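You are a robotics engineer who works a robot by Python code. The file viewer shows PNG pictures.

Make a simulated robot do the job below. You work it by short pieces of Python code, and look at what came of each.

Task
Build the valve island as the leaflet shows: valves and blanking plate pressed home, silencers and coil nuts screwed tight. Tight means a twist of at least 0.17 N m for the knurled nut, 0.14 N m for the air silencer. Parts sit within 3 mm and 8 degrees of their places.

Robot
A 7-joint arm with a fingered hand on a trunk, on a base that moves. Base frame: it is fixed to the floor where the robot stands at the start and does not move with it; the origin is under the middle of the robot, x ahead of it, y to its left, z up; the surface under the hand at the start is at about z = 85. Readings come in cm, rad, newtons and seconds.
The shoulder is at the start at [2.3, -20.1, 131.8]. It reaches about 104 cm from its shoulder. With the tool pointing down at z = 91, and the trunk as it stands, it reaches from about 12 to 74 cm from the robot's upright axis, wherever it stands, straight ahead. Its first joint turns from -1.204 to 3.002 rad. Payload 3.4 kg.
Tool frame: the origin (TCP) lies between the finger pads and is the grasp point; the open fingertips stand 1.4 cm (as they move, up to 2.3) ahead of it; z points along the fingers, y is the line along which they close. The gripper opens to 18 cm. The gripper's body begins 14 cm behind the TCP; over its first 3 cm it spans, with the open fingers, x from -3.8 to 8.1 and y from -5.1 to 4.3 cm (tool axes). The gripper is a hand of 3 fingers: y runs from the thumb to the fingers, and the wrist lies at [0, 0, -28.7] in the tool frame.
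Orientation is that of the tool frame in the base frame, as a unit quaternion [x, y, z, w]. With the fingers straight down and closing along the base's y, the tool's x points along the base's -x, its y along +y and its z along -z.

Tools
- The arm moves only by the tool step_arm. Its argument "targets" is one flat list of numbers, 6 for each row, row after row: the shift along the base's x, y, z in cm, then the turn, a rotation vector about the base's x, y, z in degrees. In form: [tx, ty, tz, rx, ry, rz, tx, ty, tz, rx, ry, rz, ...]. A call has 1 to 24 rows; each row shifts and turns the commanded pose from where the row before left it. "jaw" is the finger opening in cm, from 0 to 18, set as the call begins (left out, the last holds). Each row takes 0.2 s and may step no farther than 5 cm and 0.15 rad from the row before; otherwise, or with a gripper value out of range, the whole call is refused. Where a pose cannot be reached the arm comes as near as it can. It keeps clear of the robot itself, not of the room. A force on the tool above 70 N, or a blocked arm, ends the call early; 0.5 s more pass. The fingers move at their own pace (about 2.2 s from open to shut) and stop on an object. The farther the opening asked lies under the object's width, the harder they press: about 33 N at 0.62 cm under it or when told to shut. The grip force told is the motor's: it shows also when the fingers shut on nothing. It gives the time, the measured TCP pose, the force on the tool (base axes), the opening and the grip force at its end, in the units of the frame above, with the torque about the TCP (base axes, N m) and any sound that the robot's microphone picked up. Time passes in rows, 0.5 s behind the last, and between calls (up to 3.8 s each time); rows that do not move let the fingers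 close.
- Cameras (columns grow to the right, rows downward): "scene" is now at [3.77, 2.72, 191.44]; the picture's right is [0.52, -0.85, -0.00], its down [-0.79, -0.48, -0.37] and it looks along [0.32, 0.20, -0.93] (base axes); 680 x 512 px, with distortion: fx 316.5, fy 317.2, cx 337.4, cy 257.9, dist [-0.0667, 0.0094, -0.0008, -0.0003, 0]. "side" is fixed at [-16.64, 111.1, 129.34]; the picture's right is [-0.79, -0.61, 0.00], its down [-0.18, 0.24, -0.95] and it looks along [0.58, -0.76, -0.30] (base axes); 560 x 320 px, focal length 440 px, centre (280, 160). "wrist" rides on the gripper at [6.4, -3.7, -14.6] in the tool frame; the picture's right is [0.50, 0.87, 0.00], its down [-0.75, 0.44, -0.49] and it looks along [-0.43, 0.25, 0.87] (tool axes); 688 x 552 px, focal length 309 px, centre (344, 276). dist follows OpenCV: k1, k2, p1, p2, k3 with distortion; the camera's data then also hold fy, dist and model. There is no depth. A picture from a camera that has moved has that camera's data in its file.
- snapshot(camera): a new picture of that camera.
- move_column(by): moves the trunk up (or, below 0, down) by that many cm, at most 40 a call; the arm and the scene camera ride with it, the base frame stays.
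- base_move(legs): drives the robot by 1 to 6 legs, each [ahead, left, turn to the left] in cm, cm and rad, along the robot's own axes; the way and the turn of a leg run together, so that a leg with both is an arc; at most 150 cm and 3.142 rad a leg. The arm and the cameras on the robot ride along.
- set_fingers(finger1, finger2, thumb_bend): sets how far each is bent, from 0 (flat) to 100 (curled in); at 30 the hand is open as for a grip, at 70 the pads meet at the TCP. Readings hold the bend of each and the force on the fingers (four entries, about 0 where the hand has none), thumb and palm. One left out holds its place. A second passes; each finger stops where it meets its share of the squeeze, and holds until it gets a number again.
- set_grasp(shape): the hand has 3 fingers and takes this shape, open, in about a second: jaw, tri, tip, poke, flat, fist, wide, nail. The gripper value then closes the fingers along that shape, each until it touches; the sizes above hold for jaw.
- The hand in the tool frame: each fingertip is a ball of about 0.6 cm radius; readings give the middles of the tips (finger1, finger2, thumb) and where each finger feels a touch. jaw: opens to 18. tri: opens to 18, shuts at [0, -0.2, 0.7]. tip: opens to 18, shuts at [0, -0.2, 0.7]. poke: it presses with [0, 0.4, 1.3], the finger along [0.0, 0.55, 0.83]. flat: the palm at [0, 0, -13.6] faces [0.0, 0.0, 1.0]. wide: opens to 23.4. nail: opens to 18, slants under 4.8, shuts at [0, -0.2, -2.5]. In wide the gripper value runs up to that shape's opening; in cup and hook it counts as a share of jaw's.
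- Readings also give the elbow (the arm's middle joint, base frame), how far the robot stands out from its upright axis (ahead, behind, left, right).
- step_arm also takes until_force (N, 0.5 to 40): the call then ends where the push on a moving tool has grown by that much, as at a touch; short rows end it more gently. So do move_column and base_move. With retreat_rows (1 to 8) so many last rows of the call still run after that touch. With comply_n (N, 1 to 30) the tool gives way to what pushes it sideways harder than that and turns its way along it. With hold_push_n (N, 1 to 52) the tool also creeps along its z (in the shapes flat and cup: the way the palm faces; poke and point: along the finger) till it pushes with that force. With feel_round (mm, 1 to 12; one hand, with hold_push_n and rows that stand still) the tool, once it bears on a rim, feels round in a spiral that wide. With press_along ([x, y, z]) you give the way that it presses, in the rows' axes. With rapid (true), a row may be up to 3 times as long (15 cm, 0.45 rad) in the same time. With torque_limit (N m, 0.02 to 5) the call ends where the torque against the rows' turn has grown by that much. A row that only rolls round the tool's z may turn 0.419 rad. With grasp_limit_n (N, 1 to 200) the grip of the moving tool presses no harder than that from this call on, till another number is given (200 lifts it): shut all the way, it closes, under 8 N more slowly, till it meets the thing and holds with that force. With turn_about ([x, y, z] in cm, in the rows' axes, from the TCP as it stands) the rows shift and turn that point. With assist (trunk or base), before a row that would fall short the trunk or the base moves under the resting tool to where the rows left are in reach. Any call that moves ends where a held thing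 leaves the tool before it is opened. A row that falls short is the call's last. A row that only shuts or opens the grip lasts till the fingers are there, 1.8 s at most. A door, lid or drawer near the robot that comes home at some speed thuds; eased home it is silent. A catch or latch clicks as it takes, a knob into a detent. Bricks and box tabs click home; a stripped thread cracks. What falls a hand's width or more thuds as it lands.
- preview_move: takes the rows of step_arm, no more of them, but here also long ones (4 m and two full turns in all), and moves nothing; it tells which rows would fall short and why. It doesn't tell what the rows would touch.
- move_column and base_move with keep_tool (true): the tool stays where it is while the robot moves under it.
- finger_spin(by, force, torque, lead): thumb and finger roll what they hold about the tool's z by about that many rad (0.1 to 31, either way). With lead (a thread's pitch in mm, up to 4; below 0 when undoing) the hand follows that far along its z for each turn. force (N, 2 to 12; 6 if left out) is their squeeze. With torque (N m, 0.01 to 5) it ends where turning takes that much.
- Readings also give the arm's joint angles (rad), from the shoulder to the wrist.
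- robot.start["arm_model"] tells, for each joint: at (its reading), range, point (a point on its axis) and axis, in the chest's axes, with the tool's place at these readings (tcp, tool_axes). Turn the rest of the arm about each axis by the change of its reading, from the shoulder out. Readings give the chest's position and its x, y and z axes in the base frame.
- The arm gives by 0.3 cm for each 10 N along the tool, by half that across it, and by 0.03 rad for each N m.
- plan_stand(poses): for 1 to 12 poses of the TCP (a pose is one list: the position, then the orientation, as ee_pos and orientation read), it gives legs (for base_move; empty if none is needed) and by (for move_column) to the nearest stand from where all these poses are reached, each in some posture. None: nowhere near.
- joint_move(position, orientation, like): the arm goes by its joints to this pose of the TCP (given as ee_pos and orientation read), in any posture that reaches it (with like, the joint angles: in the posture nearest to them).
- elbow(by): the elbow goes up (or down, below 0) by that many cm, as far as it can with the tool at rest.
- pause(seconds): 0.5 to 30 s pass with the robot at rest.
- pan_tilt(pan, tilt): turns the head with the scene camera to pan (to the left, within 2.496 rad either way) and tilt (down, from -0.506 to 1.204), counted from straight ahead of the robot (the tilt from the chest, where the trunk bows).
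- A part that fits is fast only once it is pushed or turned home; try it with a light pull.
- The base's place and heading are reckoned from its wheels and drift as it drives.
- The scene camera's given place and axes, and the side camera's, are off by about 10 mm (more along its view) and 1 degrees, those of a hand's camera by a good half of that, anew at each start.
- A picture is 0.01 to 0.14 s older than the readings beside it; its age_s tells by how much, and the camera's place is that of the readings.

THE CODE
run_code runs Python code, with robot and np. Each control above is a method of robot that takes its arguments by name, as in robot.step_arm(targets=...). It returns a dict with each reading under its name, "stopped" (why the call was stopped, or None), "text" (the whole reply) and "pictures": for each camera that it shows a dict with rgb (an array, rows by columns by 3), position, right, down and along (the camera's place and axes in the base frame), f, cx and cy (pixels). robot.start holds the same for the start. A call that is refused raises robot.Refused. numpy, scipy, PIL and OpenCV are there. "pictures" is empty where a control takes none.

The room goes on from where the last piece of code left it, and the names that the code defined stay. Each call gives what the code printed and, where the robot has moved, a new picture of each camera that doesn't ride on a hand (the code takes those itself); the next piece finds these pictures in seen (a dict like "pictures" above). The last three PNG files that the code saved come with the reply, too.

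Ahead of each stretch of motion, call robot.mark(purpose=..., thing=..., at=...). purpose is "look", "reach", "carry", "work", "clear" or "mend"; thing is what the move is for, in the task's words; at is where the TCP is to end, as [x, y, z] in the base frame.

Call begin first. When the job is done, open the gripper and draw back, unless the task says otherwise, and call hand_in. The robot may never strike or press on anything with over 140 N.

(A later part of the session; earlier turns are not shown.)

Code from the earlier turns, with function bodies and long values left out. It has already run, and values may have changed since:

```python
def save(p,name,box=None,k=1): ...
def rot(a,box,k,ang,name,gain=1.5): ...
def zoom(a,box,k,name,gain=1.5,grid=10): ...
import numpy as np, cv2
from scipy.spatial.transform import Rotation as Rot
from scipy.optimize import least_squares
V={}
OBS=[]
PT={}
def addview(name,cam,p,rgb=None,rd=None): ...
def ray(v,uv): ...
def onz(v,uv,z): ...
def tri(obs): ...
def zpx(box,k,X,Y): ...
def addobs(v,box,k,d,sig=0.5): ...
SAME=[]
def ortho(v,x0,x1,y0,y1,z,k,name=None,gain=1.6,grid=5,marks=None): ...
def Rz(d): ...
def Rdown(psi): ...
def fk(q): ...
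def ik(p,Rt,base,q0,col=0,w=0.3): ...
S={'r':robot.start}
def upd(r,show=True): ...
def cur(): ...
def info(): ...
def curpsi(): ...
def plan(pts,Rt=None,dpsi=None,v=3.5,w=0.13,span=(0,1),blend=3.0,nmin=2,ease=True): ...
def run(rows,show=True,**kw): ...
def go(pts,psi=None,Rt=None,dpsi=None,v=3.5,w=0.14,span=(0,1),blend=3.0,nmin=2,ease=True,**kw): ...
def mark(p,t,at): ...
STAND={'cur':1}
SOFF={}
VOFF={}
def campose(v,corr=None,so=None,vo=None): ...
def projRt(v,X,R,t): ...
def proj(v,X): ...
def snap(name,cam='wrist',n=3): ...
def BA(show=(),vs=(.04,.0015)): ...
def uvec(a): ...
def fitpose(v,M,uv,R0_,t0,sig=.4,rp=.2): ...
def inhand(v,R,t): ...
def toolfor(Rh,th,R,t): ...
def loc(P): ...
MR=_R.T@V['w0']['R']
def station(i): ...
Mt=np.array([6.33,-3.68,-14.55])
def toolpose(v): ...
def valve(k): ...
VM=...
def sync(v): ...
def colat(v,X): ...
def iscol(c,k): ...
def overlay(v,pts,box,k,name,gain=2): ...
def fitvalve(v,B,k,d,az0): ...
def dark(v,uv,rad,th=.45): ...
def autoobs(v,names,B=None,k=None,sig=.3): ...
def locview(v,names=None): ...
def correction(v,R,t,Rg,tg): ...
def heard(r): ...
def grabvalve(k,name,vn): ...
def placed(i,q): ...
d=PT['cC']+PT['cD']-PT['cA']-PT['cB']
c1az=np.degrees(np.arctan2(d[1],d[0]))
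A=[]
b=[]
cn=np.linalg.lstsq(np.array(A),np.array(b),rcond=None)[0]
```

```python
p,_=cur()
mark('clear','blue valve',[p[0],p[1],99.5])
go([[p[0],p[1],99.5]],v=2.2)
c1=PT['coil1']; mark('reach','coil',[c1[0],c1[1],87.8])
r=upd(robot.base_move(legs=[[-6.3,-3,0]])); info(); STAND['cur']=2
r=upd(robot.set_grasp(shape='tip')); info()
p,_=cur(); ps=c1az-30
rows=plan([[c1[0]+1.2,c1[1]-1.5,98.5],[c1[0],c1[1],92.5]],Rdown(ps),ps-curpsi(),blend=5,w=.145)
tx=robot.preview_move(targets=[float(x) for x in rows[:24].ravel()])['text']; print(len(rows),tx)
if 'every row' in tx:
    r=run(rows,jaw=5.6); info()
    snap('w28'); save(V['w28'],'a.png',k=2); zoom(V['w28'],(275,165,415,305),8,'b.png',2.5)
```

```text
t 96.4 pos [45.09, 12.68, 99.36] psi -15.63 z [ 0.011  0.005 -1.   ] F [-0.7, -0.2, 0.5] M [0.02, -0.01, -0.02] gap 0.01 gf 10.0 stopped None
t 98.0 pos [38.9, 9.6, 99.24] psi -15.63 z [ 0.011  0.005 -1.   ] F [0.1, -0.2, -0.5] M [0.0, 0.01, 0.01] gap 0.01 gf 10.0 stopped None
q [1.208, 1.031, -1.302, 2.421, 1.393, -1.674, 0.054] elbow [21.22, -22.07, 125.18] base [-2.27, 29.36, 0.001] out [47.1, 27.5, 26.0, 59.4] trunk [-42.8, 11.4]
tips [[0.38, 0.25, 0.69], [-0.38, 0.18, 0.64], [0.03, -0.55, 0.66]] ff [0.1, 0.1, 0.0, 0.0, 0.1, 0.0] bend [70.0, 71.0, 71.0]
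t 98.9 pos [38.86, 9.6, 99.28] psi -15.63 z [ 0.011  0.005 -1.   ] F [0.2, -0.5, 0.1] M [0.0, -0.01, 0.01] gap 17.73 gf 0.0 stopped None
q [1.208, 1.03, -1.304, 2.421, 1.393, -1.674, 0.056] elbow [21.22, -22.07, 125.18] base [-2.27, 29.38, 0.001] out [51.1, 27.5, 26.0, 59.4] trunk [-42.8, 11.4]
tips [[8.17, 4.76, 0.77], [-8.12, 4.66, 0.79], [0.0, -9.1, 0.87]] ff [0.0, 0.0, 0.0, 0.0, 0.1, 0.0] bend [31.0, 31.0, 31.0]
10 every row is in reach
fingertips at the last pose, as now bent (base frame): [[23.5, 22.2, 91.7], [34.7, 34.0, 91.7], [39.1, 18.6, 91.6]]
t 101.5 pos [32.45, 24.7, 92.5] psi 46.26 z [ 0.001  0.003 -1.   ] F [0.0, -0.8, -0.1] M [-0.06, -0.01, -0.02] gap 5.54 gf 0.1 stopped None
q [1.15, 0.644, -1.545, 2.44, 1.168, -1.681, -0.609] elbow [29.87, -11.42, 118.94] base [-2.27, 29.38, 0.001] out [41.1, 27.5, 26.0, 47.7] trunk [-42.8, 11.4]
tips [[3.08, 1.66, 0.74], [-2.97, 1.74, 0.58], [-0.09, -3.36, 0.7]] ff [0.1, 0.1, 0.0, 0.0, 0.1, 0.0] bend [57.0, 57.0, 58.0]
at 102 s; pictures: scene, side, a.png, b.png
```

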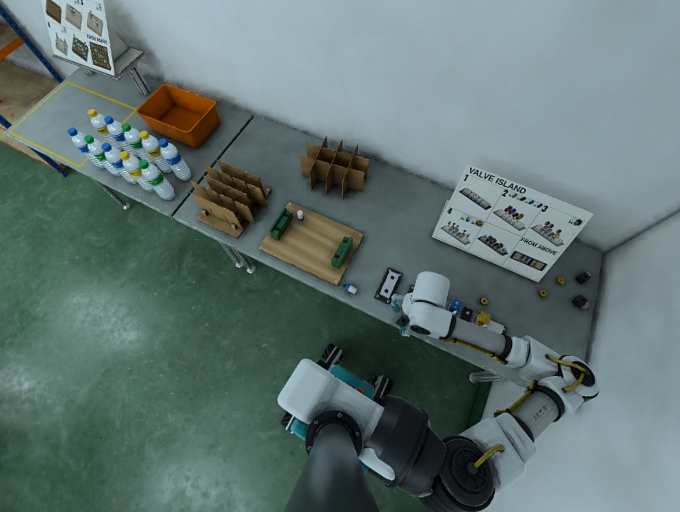

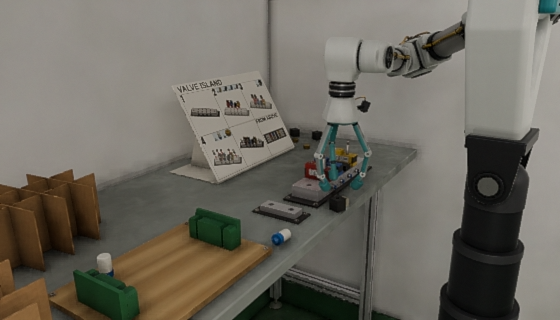

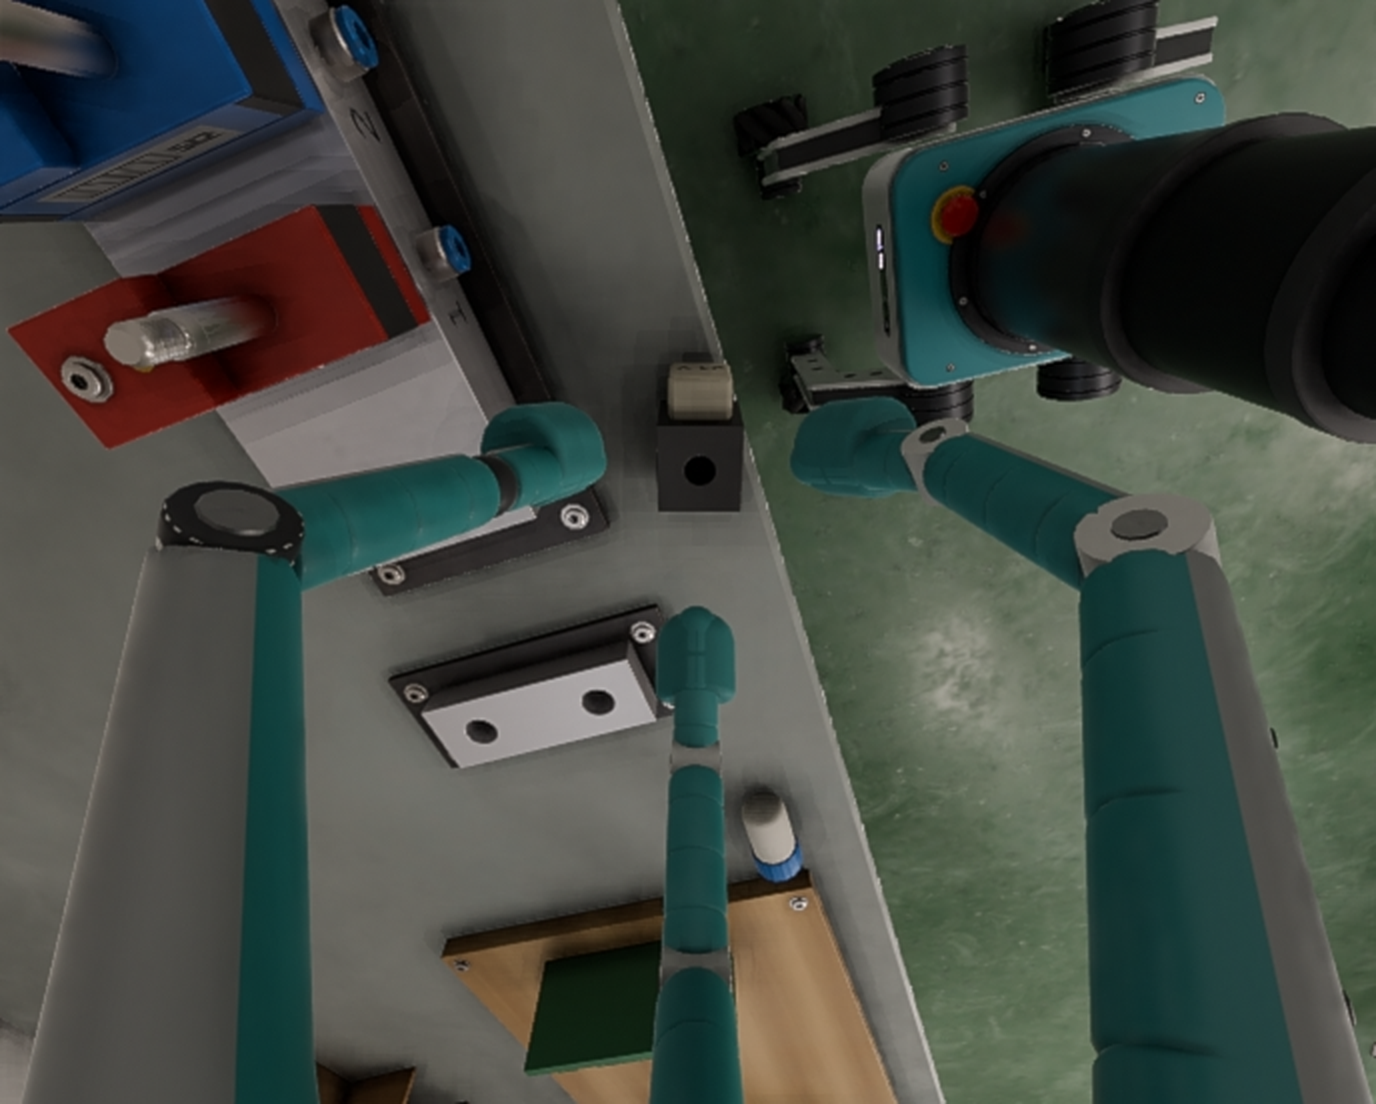

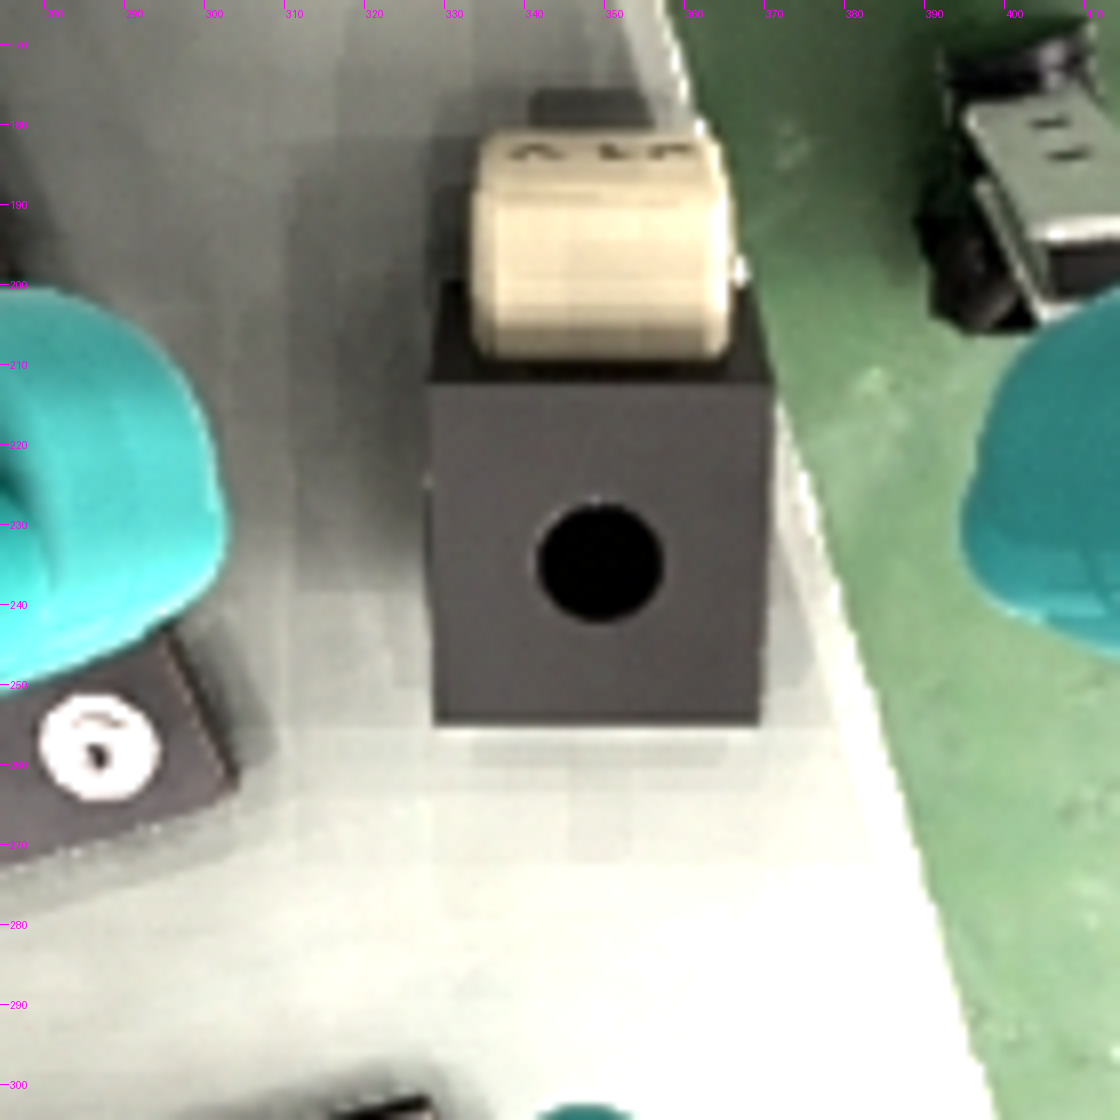

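```python
lib10=r'''
STAND['cur']=1
def snap(name,cam='wrist',n=3):
    L=[robot.snapshot(camera=cam)['pictures'][cam] for i in range(n)]
    rgb=np.mean([p['rgb'].astype(float) for p in L],0).round().astype(np.uint8)
    d=addview(name,cam,L[-1],rgb,S['r']); d['name']=name; d['stand']=STAND['now'] if cam!='side' else None
    return d
def tomap(p,R,st):
    s=SOFF.get(st)
    if s is None: return p,R
    Q=Rot.from_rotvec([0,0,s[2]]).as_matrix(); c0=np.array([43,10,0.]); return Q@(p-c0)+c0+[s[0],s[1],0],Q@R
def cur():
    r=S['r']
    if 'map' in r: return r['map'][0].copy(),r['map'][1].copy()
    return tomap(np.array(r['ee_pos'],float),Rot.from_quat(r['orientation']).as_matrix(),STAND['now'])
def toolpose(v):
    v=V[v] if isinstance(v,str) else v
    R=v['R']@MR.T; p=v['t']-R@Mt
    o=VOFF.get(v['name'])
    if o is not None:
        Q=Rot.from_rotvec(o[3:]).as_matrix(); p=v['t']+o[:3]+Q@(p-v['t']); R=Q@R
    return tomap(p,R,v['stand'])
def sync(v):
    r=dict(S['r']); r['map']=toolpose(v); S['r']=r
def newstand():
    o=SOFF.get(STAND['now'],np.zeros(3)); STAND['now']+=1; SOFF[STAND['now']]=o.copy()
def locstand(v):
    st=V[v]['stand']; ob=[o for o in OBS if o[0]==v and o[1] in PT]; s0=SOFF.get(st,np.zeros(3)).copy()
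    X=np.array([PT[o[1]] for o in ob]); uv=np.array([o[2] for o in ob]); s=np.array([o[3] for o in ob])
    def f(x): return np.r_[((projRt(V[v],X,*campose(v,vo={v:x[:6]},so={st:x[6:]}))-uv)/s[:,None]).ravel(),x[:6]/np.repeat([.08,.002],3),(x[6:]-s0)/[.6,.6,.008]]
    r=least_squares(f,np.r_[np.zeros(6),s0],loss='soft_l1',f_scale=2); VOFF[v]=r.x[:6]; SOFF[st]=r.x[6:]
    print('stand off',r.x[6:],'view',r.x[:6],[(o[1],round(float(np.linalg.norm(proj(v,PT[o[1]])-o[2])),1)) for o in ob])
CM=dict(h=[0,0,2.87],A=[-1.48,-1.36,2.87],B=[-1.48,1.36,2.87],C=[1.45,1.36,2.87],D=[1.45,-1.36,2.87],Ab=[-1.48,-1.36,0],Bb=[-1.48,1.36,0],Cb=[1.45,1.36,0],Db=[1.45,-1.36,0])
def fitcoil(v,B,k,d,az0,t0=None,rp=.2):
    R,t=fitpose(v,[CM[n] for n in d],[zpx(B,k,*d[n]) for n in d],Rz(az0),toolpose(v)[0]-[0,0,2.9] if t0 is None else t0,rp=rp); return (R,t)+inhand(v,R,t)
'''
STAND['now']=2
exec(lib10)
autoobs('w28',dict(Rs=(81,379),FL=(573,519),BL=(389,576),hs1=(414,695),honear=(598,703),hofar=(481,731),bds3=(798,905),coil1=(700,470)))
addobs('w28',(275,165),8,dict(cA=(427,382),cB=(775,381),cC=(760,724),cD=(435,724)),.4); addobs('w28',(0,0),2,dict(Rst=(122,343)),.6)
locstand('w28'); sync('w28'); print(cur()[0],curpsi())
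c1=PT['coil1']
go([[c1[0],c1[1],87.75]],psi=c1az-30,v=1.8,jaw=5.2)
snap('w29'); zoom(V['w29'],(255,165,435,345),7,'b.png',2.5)
print(colat('w29',PT['coil1']),colat('w29',PT['coil1']+Rz(c1az)@np.array([-2.1,0,-.3])))
```

```text
[('Rs', [-0.9, 1.6]), ('FL', [0.6, 0.1]), ('BL', [-0.0, -0.0]), ('hs1', [0.1, 0.8]), ('honear', [0.2, -0.3]), ('hofar', [0.4, 0.4]), ('bds3', [0.8, 0.7]), ('coil1', [0.1, 0.5])]
stand off [ 0.141  0.029 -0.   ] view [ 0.002  0.001 -0.069 -0.    -0.002  0.   ] [('Rs', 0.9), ('FL', 0.2), ('BL', 0.3), ('hs1', 0.1), ('honear', 0.1), ('hofar', 0.2), ('bds3', 0.5), ('coil1', 0.2), ('cA', 0.1), ('cB', 0.6), ('cC', 0.2), ('cD', 0.2), ('Rst', 2.0)]
[32.508 24.784 92.448] 46.289081053215575
t 103.2 pos [32.54, 25.08, 87.87] psi 46.26 z [ 0.001  0.003 -1.   ] F [-0.2, 0.4, -0.1] M [0.01, -0.03, 0.02] gap 5.18 gf 0.1 stopped None
[0.222 0.333 0.333] [96.333 88.333 73.667]
at 103 s; pictures: scene, side, b.png
```

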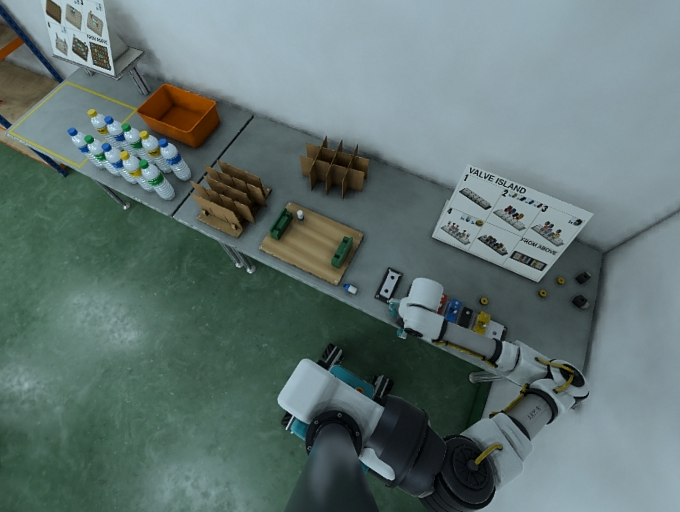

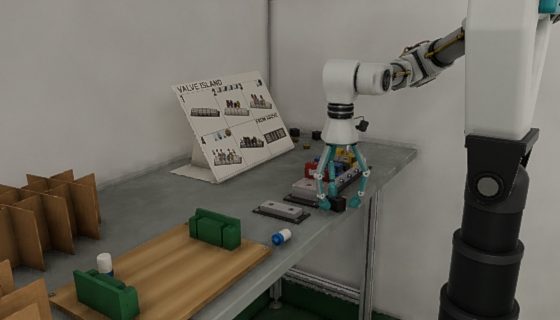

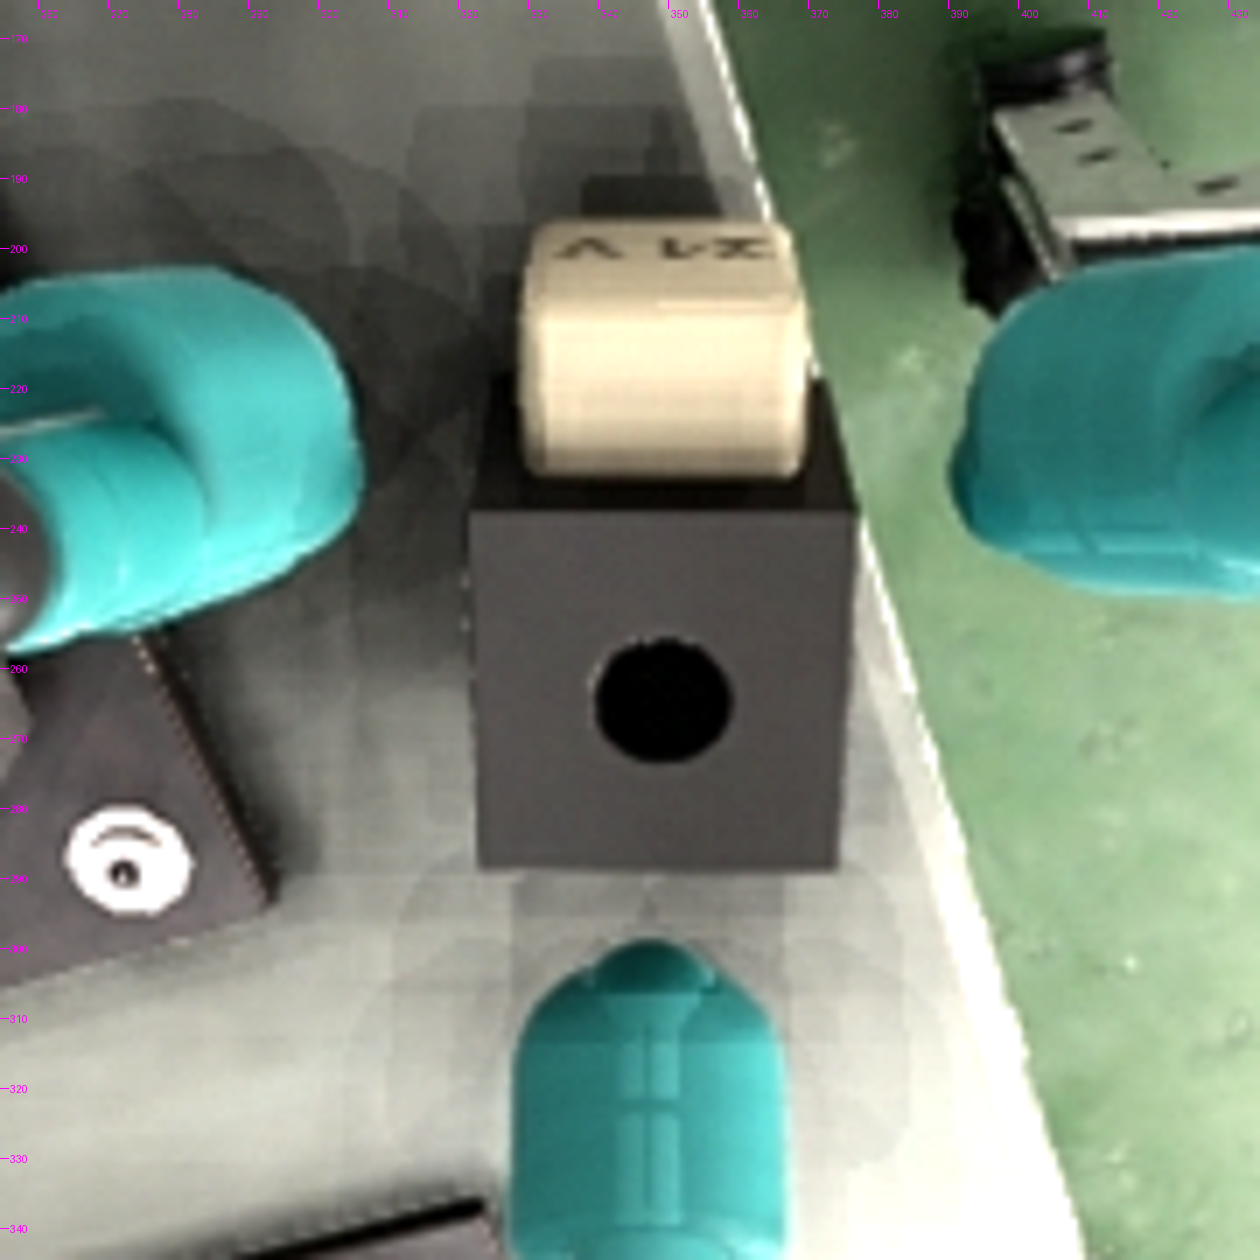

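```python
r=run([[0]*6]*4,jaw=0,grasp_limit_n=8); info(); print(r.get('touch'))
snap('w30'); zoom(V['w30'],(255,165,435,345),7,'b.png',2.5)
```

```text
t 104.9 pos [32.54, 25.07, 87.85] psi 46.26 z [ 0.  0. -1.] F [0.2, 0.0, -0.5] M [0.0, 0.01, -0.01] gap 2.81 gf 7.0 stopped None
q [1.079, 0.637, -1.616, 2.379, 1.042, -1.627, -0.644] elbow [28.57, -11.07, 116.47] base [-2.27, 29.38, 0.001] out [40.6, 27.6, 26.0, 47.5] trunk [-42.8, 11.4]
tips [[1.74, 1.18, 0.78], [-1.38, 0.77, 0.67], [0.01, -2.02, 0.72]] ff [6.6, 4.9, 0.1, 0.1, 6.7, 0.0] bend [63.0, 66.0, 63.0]
[[1.64, 0.82, 0.68], [-1.11, 0.59, 0.72], [0.25, -1.63, 0.7]]
at 105 s; pictures: scene, side, b.png
```

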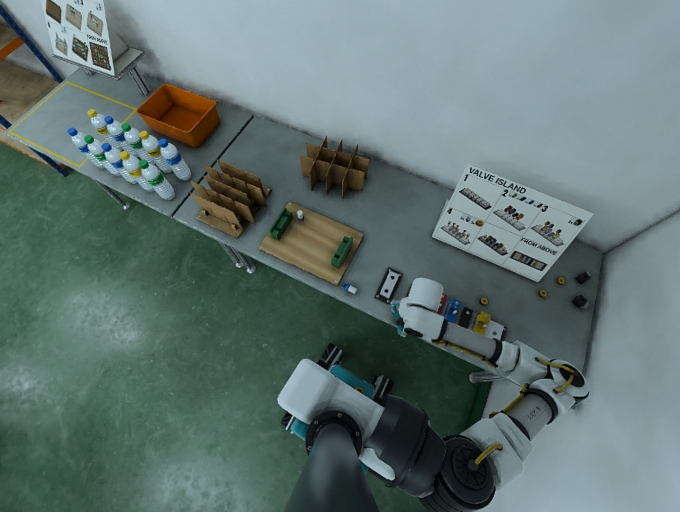

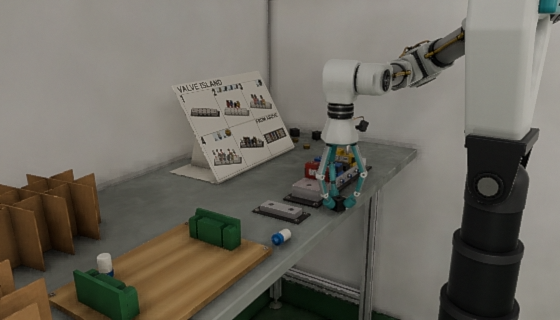

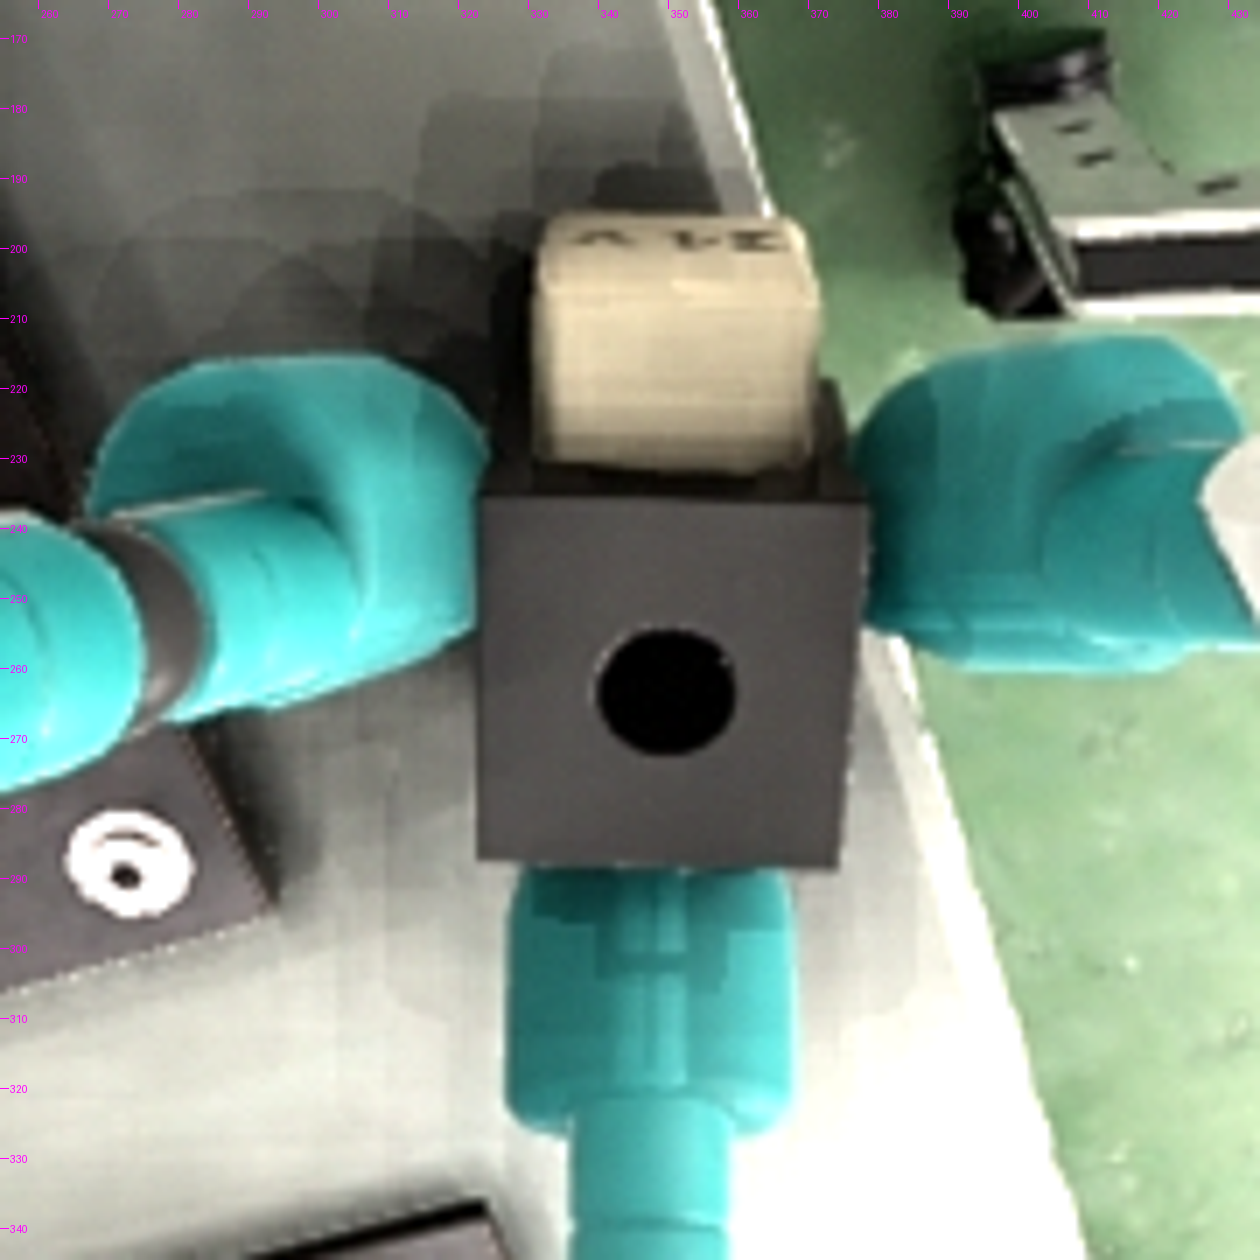

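```python
R,t,Rh,th=fitcoil('w30',(255,165),7,dict(h=(666,692),A=(478,492),B=(871,502),C=(839,867),D=(477,858),Bb=(835,379)),76)
c,az=station(1); stem=placed(1,[-1.2,0,6.73+.15])
p,Rt=toolfor(Rh,th,Rz(az),stem+[0,0,.9]); print(p)
mark('carry','coil',p-[0,0,4.8])
p0,_=cur(); dpsi=np.degrees(np.arctan2(-Rt[1,0],-Rt[0,0]))-curpsi()
rows=plan([[p0[0]+.6,p0[1]-.2,93],[p[0]-4,p[1]+3.5,p[2]+.3],p],Rt,dpsi,blend=3,v=2.5,w=.14,span=(.1,.9))
tx=robot.preview_move(targets=[float(x) for x in rows[:24].ravel()])['text']; print(len(rows),dpsi,tx)
if 'every row' in tx:
    r=run(np.vstack([rows,np.zeros(6)])); info()
    snap('w31'); save(V['w31'],'a.png',k=2); zoom(V['w31'],(255,165,435,345),7,'b.png',2.5)
```

```text
res [ 0.  -0.3  0.  -0.1 -0.1  0.1 -0.1  0.2  0.2  0.1 -0.  -0.1] sd [0.02 0.04 0.07] [0.5 0.5 0.3]
world t [32.426 24.878 85.037] ypr [74.76  -1.512 -0.239]
in hand t [ 0.184 -0.065  2.77 ] ypr [28.465 -1.389 -0.504]
[41.54  17.275 98.843]
13 -69.75861741446936 every row is in reach
fingertips at the last pose, as now bent (base frame): [[40.1, 19.0, 98.2], [42.9, 17.4, 98.2], [40.5, 15.4, 98.1]]
t 108.2 pos [41.3, 17.21, 98.91] psi -23.55 z [-0.027  0.006 -1.   ] F [1.7, -1.0, -1.3] M [-0.01, 0.0, -0.02] gap 2.82 gf 8.4 stopped None
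q [1.196, 0.784, -1.278, 2.288, 1.403, -1.758, 0.29] elbow [27.6, -16.21, 121.77] base [-2.27, 29.38, 0.001] out [50.5, 27.5, 26.0, 53.2] trunk [-42.8, 11.4]
tips [[1.9, 1.12, 0.67], [-1.38, 0.77, 0.67], [0.01, -2.02, 0.72]] ff [8.0, 4.9, 0.1, 0.0, 8.4, 0.0] bend [63.0, 66.0, 63.0]
at 108 s; pictures: scene, side, a.png, b.png
```

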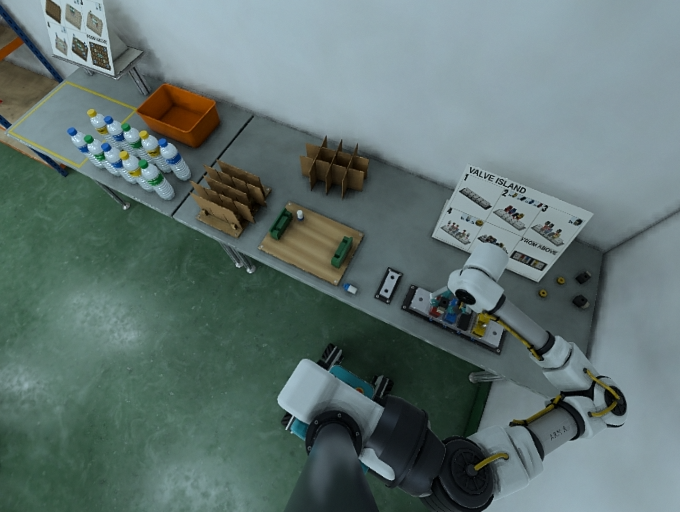

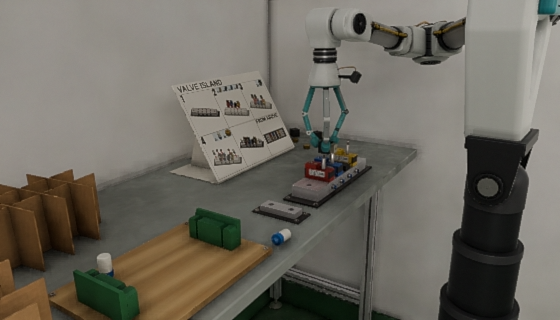

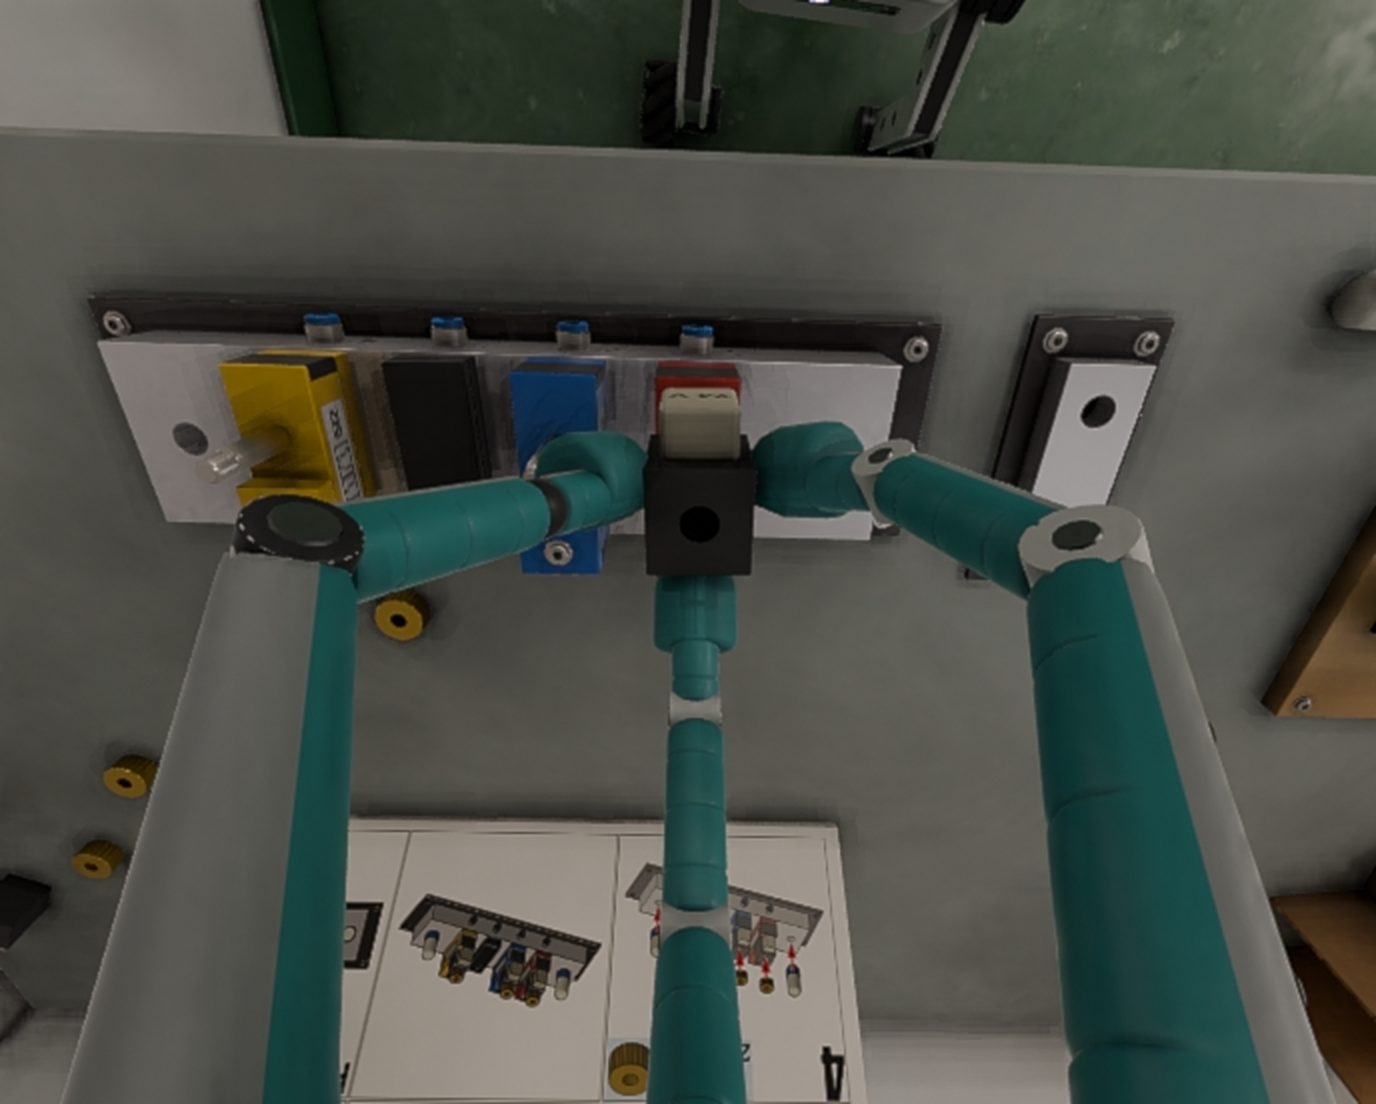

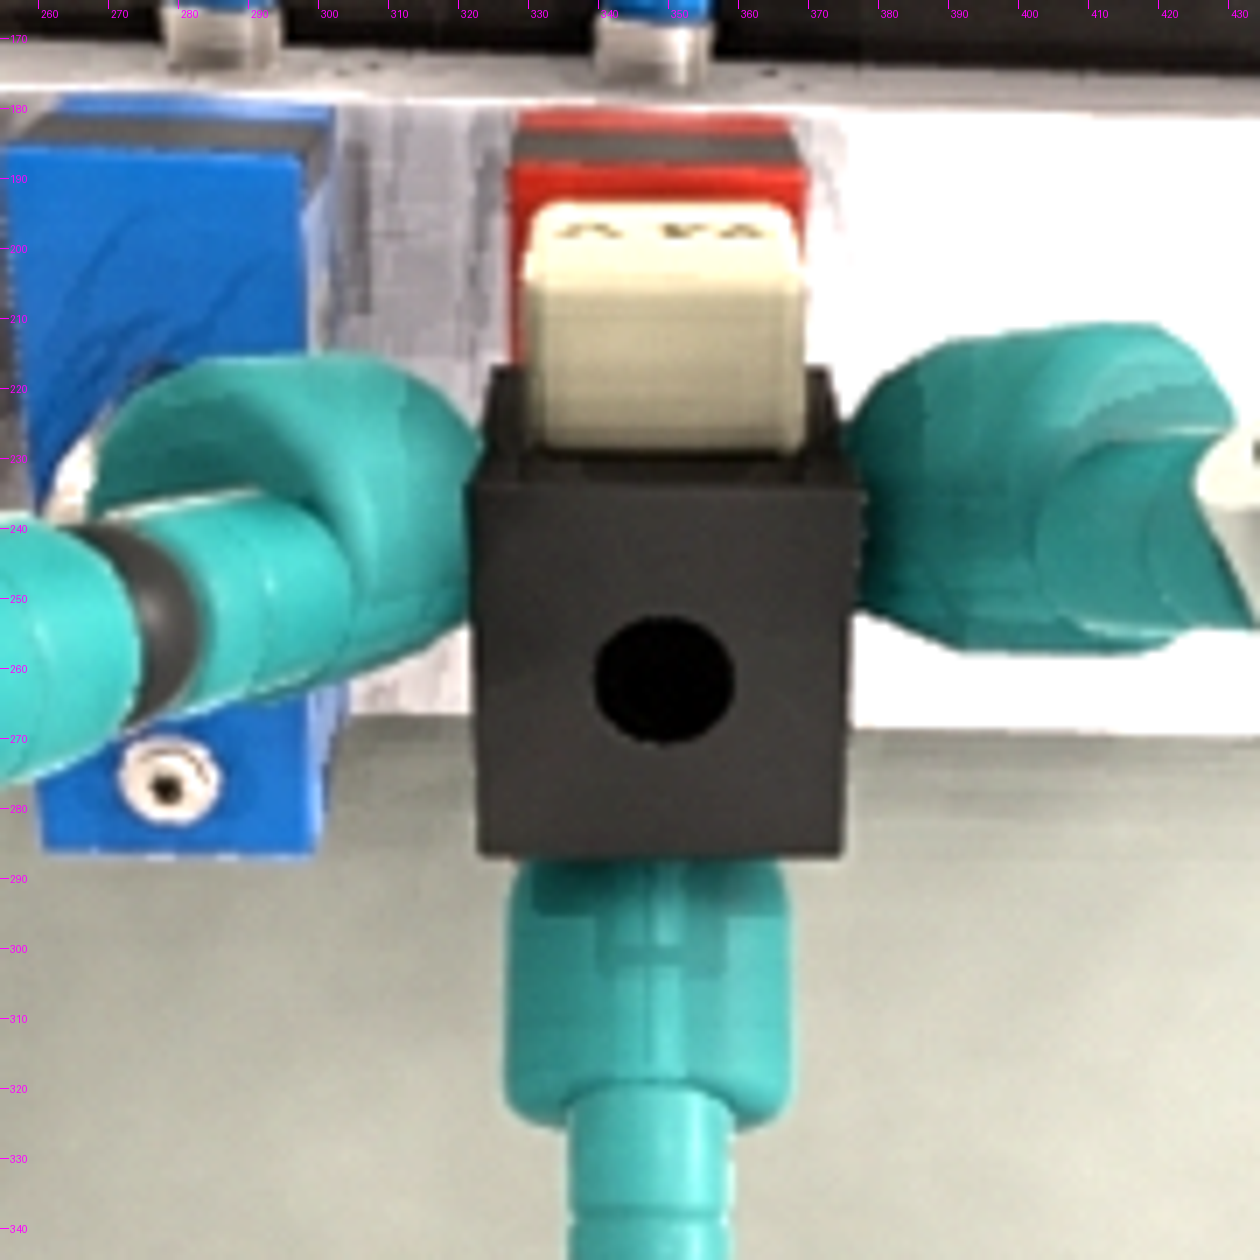

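```python
for k_ in CM: CM[k_]=list(np.array(CM[k_])*[1.008,1.008,1])
PT['Bs']=placed(2,VM['screw'])+[0,0,.18]
autoobs('w31',dict(FR=(113,323),hR=(190,438),FL=(917,349),honear=(1098,411),hs4=(1150,343),nut1=(398,621),nut2=(125,783),bds=(1304,705),Bs=(557,555)))
addobs('w31',(0,0),2,dict(Yst=(207,470)),.7)
locview('w31')
R,t,Rh,th=fitcoil('w31',(255,165),7,dict(h=(664,680),A=(463,486),B=(868,490),C=(843,859),D=(479,857),Ab=(491,366),Bb=(829,368)),5)
c,az=station(1); stem=placed(1,[-1.2,0,6.88]); print(Rz(-az)@(t-stem))
dp,dr=correction('w31',R,t,Rz(az),stem+[0,0,.3]); print(dp,dr)
if np.linalg.norm(dp[:2])<.5 and np.abs(dr).max()<5:
    run([np.r_[dp,dr]])
    r=run([[0,0,-0.15,0,0,0]]*6+[[0,0,-0.35,0,0,0]]*9+[[0,0,-0.15,0,0,0]]*5,until_force=4); print(heard(r)); info()
    snap('w32'); zoom(V['w32'],(235,145,455,365),6,'b.png',2.5)
```

```text
[('FR', [-0.1, 1.0]), ('hR', [0.5, 0.5]), ('FL', [0.4, 0.5]), ('honear', [0.2, 0.4]), ('hs4', [-0.0, 0.8]), ('nut1', [0.3, -0.1]), ('nut2', [-0.2, 0.1]), ('bds', [0.6, 1.1]), ('Bs', [0.3, 0.3])]
view off [-0.104  0.006 -0.037 -0.002  0.002  0.   ] [('FR', 0.2), ('hR', 0.3), ('FL', 0.1), ('honear', 0.2), ('hs4', 0.2), ('nut1', 0.1), ('nut2', 0.1), ('bds', 0.6), ('Bs', 0.2), ('Yst', 1.7)]
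res [-0.1  0.4  0.6 -0.1 -0.5 -0.4 -0.1  0.1 -0.1  0.2 -0.  -0.1  0.1 -0.2] sd [0.03 0.02 0.06] [0.4 0.4 0.3]
world t [40.854 17.301 96.054] ypr [ 6.405 -0.073  0.166]
in hand t [ 0.218 -0.105  2.752] ypr [29.945 -1.738 -0.476]
[-0.421  0.03   0.875]
[ 0.424  0.007 -0.575] [-0.173  0.056 -1.447]
t 109.0 pos [41.65, 17.2, 98.16] psi -24.96 z [-0.026  0.004 -1.   ] F [-0.1, -0.6, -0.4] M [0.03, 0.01, 0.01] gap 2.76 gf 7.6 stopped None
t 112.9 pos [41.79, 17.28, 94.26] psi -24.96 z [-0.026  0.004 -1.   ] F [-1.2, 0.5, 1.7] M [0.05, -0.02, 0.0] gap 2.81 gf 8.1 stopped stopped in row 17: the force on the tool changed by as much as was asked; the commanded pose now lies on the row's line, as far along as the tool got
[]
q [1.126, 0.777, -1.332, 2.246, 1.292, -1.705, 0.278] elbow [27.12, -15.73, 119.65] base [-2.28, 29.38, 0.001] out [51.0, 27.5, 26.0, 52.8] trunk [-42.7, 11.5]
tips [[1.84, 1.05, 0.7], [-1.3, 0.78, 0.6], [0.01, -2.02, 0.72]] ff [8.7, 4.1, 0.0, 0.1, 8.8, 0.1] bend [63.0, 66.0, 63.0]
at 113 s; pictures: scene, side, b.png
```

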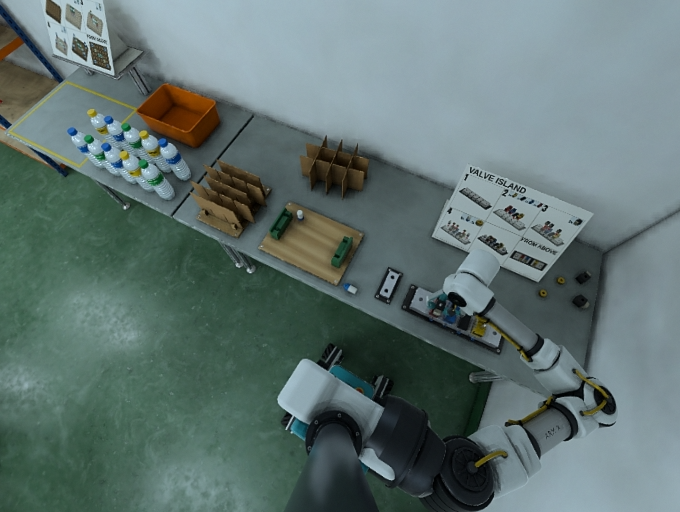

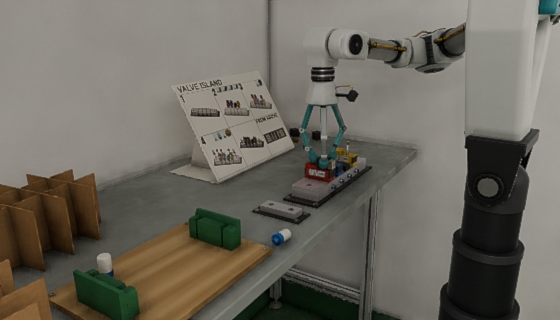

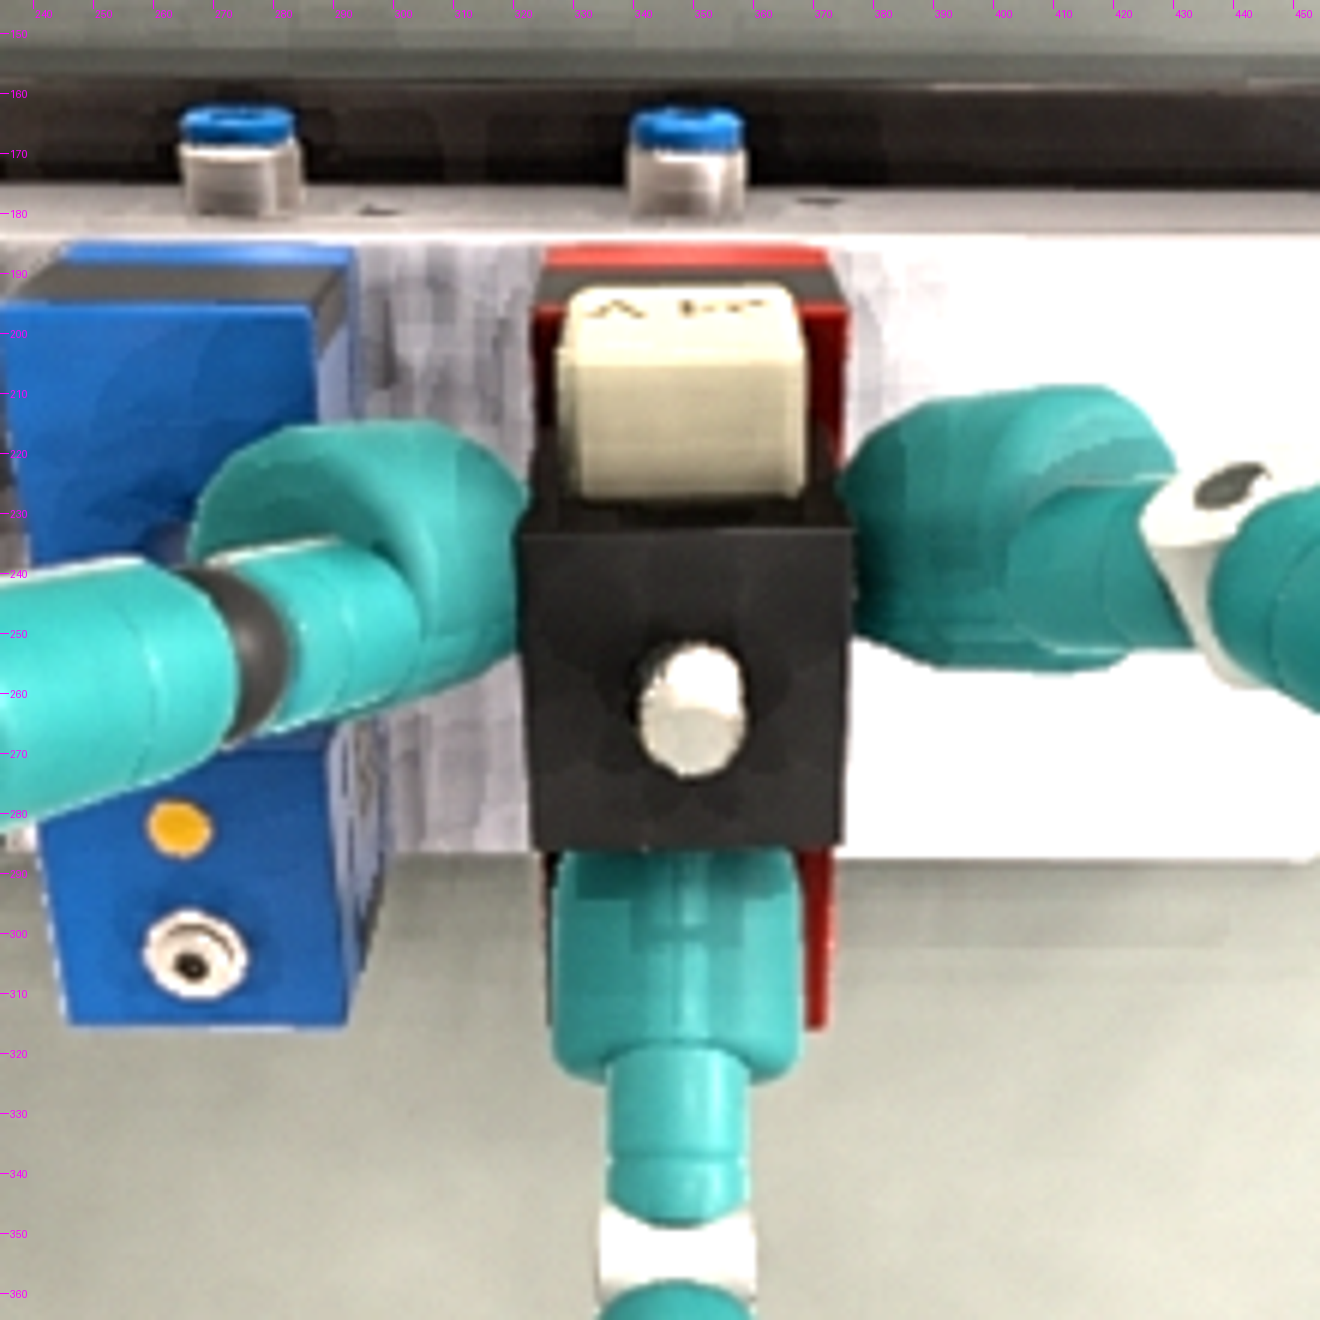

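```python
autoobs('w32',dict(FR=None,hR=None,FL=None,honear=None,hs4=None,nut1=None,nut2=None,Bs=None)); locview('w32')
R,t,Rh,th=fitcoil('w32',(235,145),6,dict(A=(517,533),B=(855,528),C=(844,847),D=(531,851)),5,rp=.02)
print(Rz(-az)@(t-placed(1,[-1.2,0,2.8]))); print(S['r'].get('touch'))
snap('d32','side'); zoom(V['d32'],(295,135,355,195),16,'a.png',2)
```

```text
FR not found
[('hR', [2.4, 0.8]), ('FL', [0.9, 1.3]), ('honear', [0.5, 1.3]), ('hs4', [0.4, 1.4]), ('nut1', [1.3, 0.1]), ('nut2', [1.6, -0.2]), ('Bs', [1.2, 1.0])]
view off [-0.092 -0.055  0.032 -0.001 -0.     0.   ] [('hR', 0.1), ('FL', 0.2), ('honear', 0.0), ('hs4', 0.1), ('nut1', 0.2), ('nut2', 0.1), ('Bs', 0.2)]
res [-0.1 -0.1  0.1  0.  -0.1  0.   0.2 -0. ] sd [0.07 0.04 0.09] [0.9 0.8 0.3]
world t [41.33 17.3  91.49] ypr [ 6.    -0.041 -0.198]
in hand t [ 0.239 -0.141  2.823] ypr [30.985 -1.628 -0.625]
[ 0.053 -0.012  0.391]
[[1.66, 0.6, 0.7], [-0.98, 0.41, 0.66], [0.26, -1.78, 0.68]]
at 113 s; pictures: a.png
```

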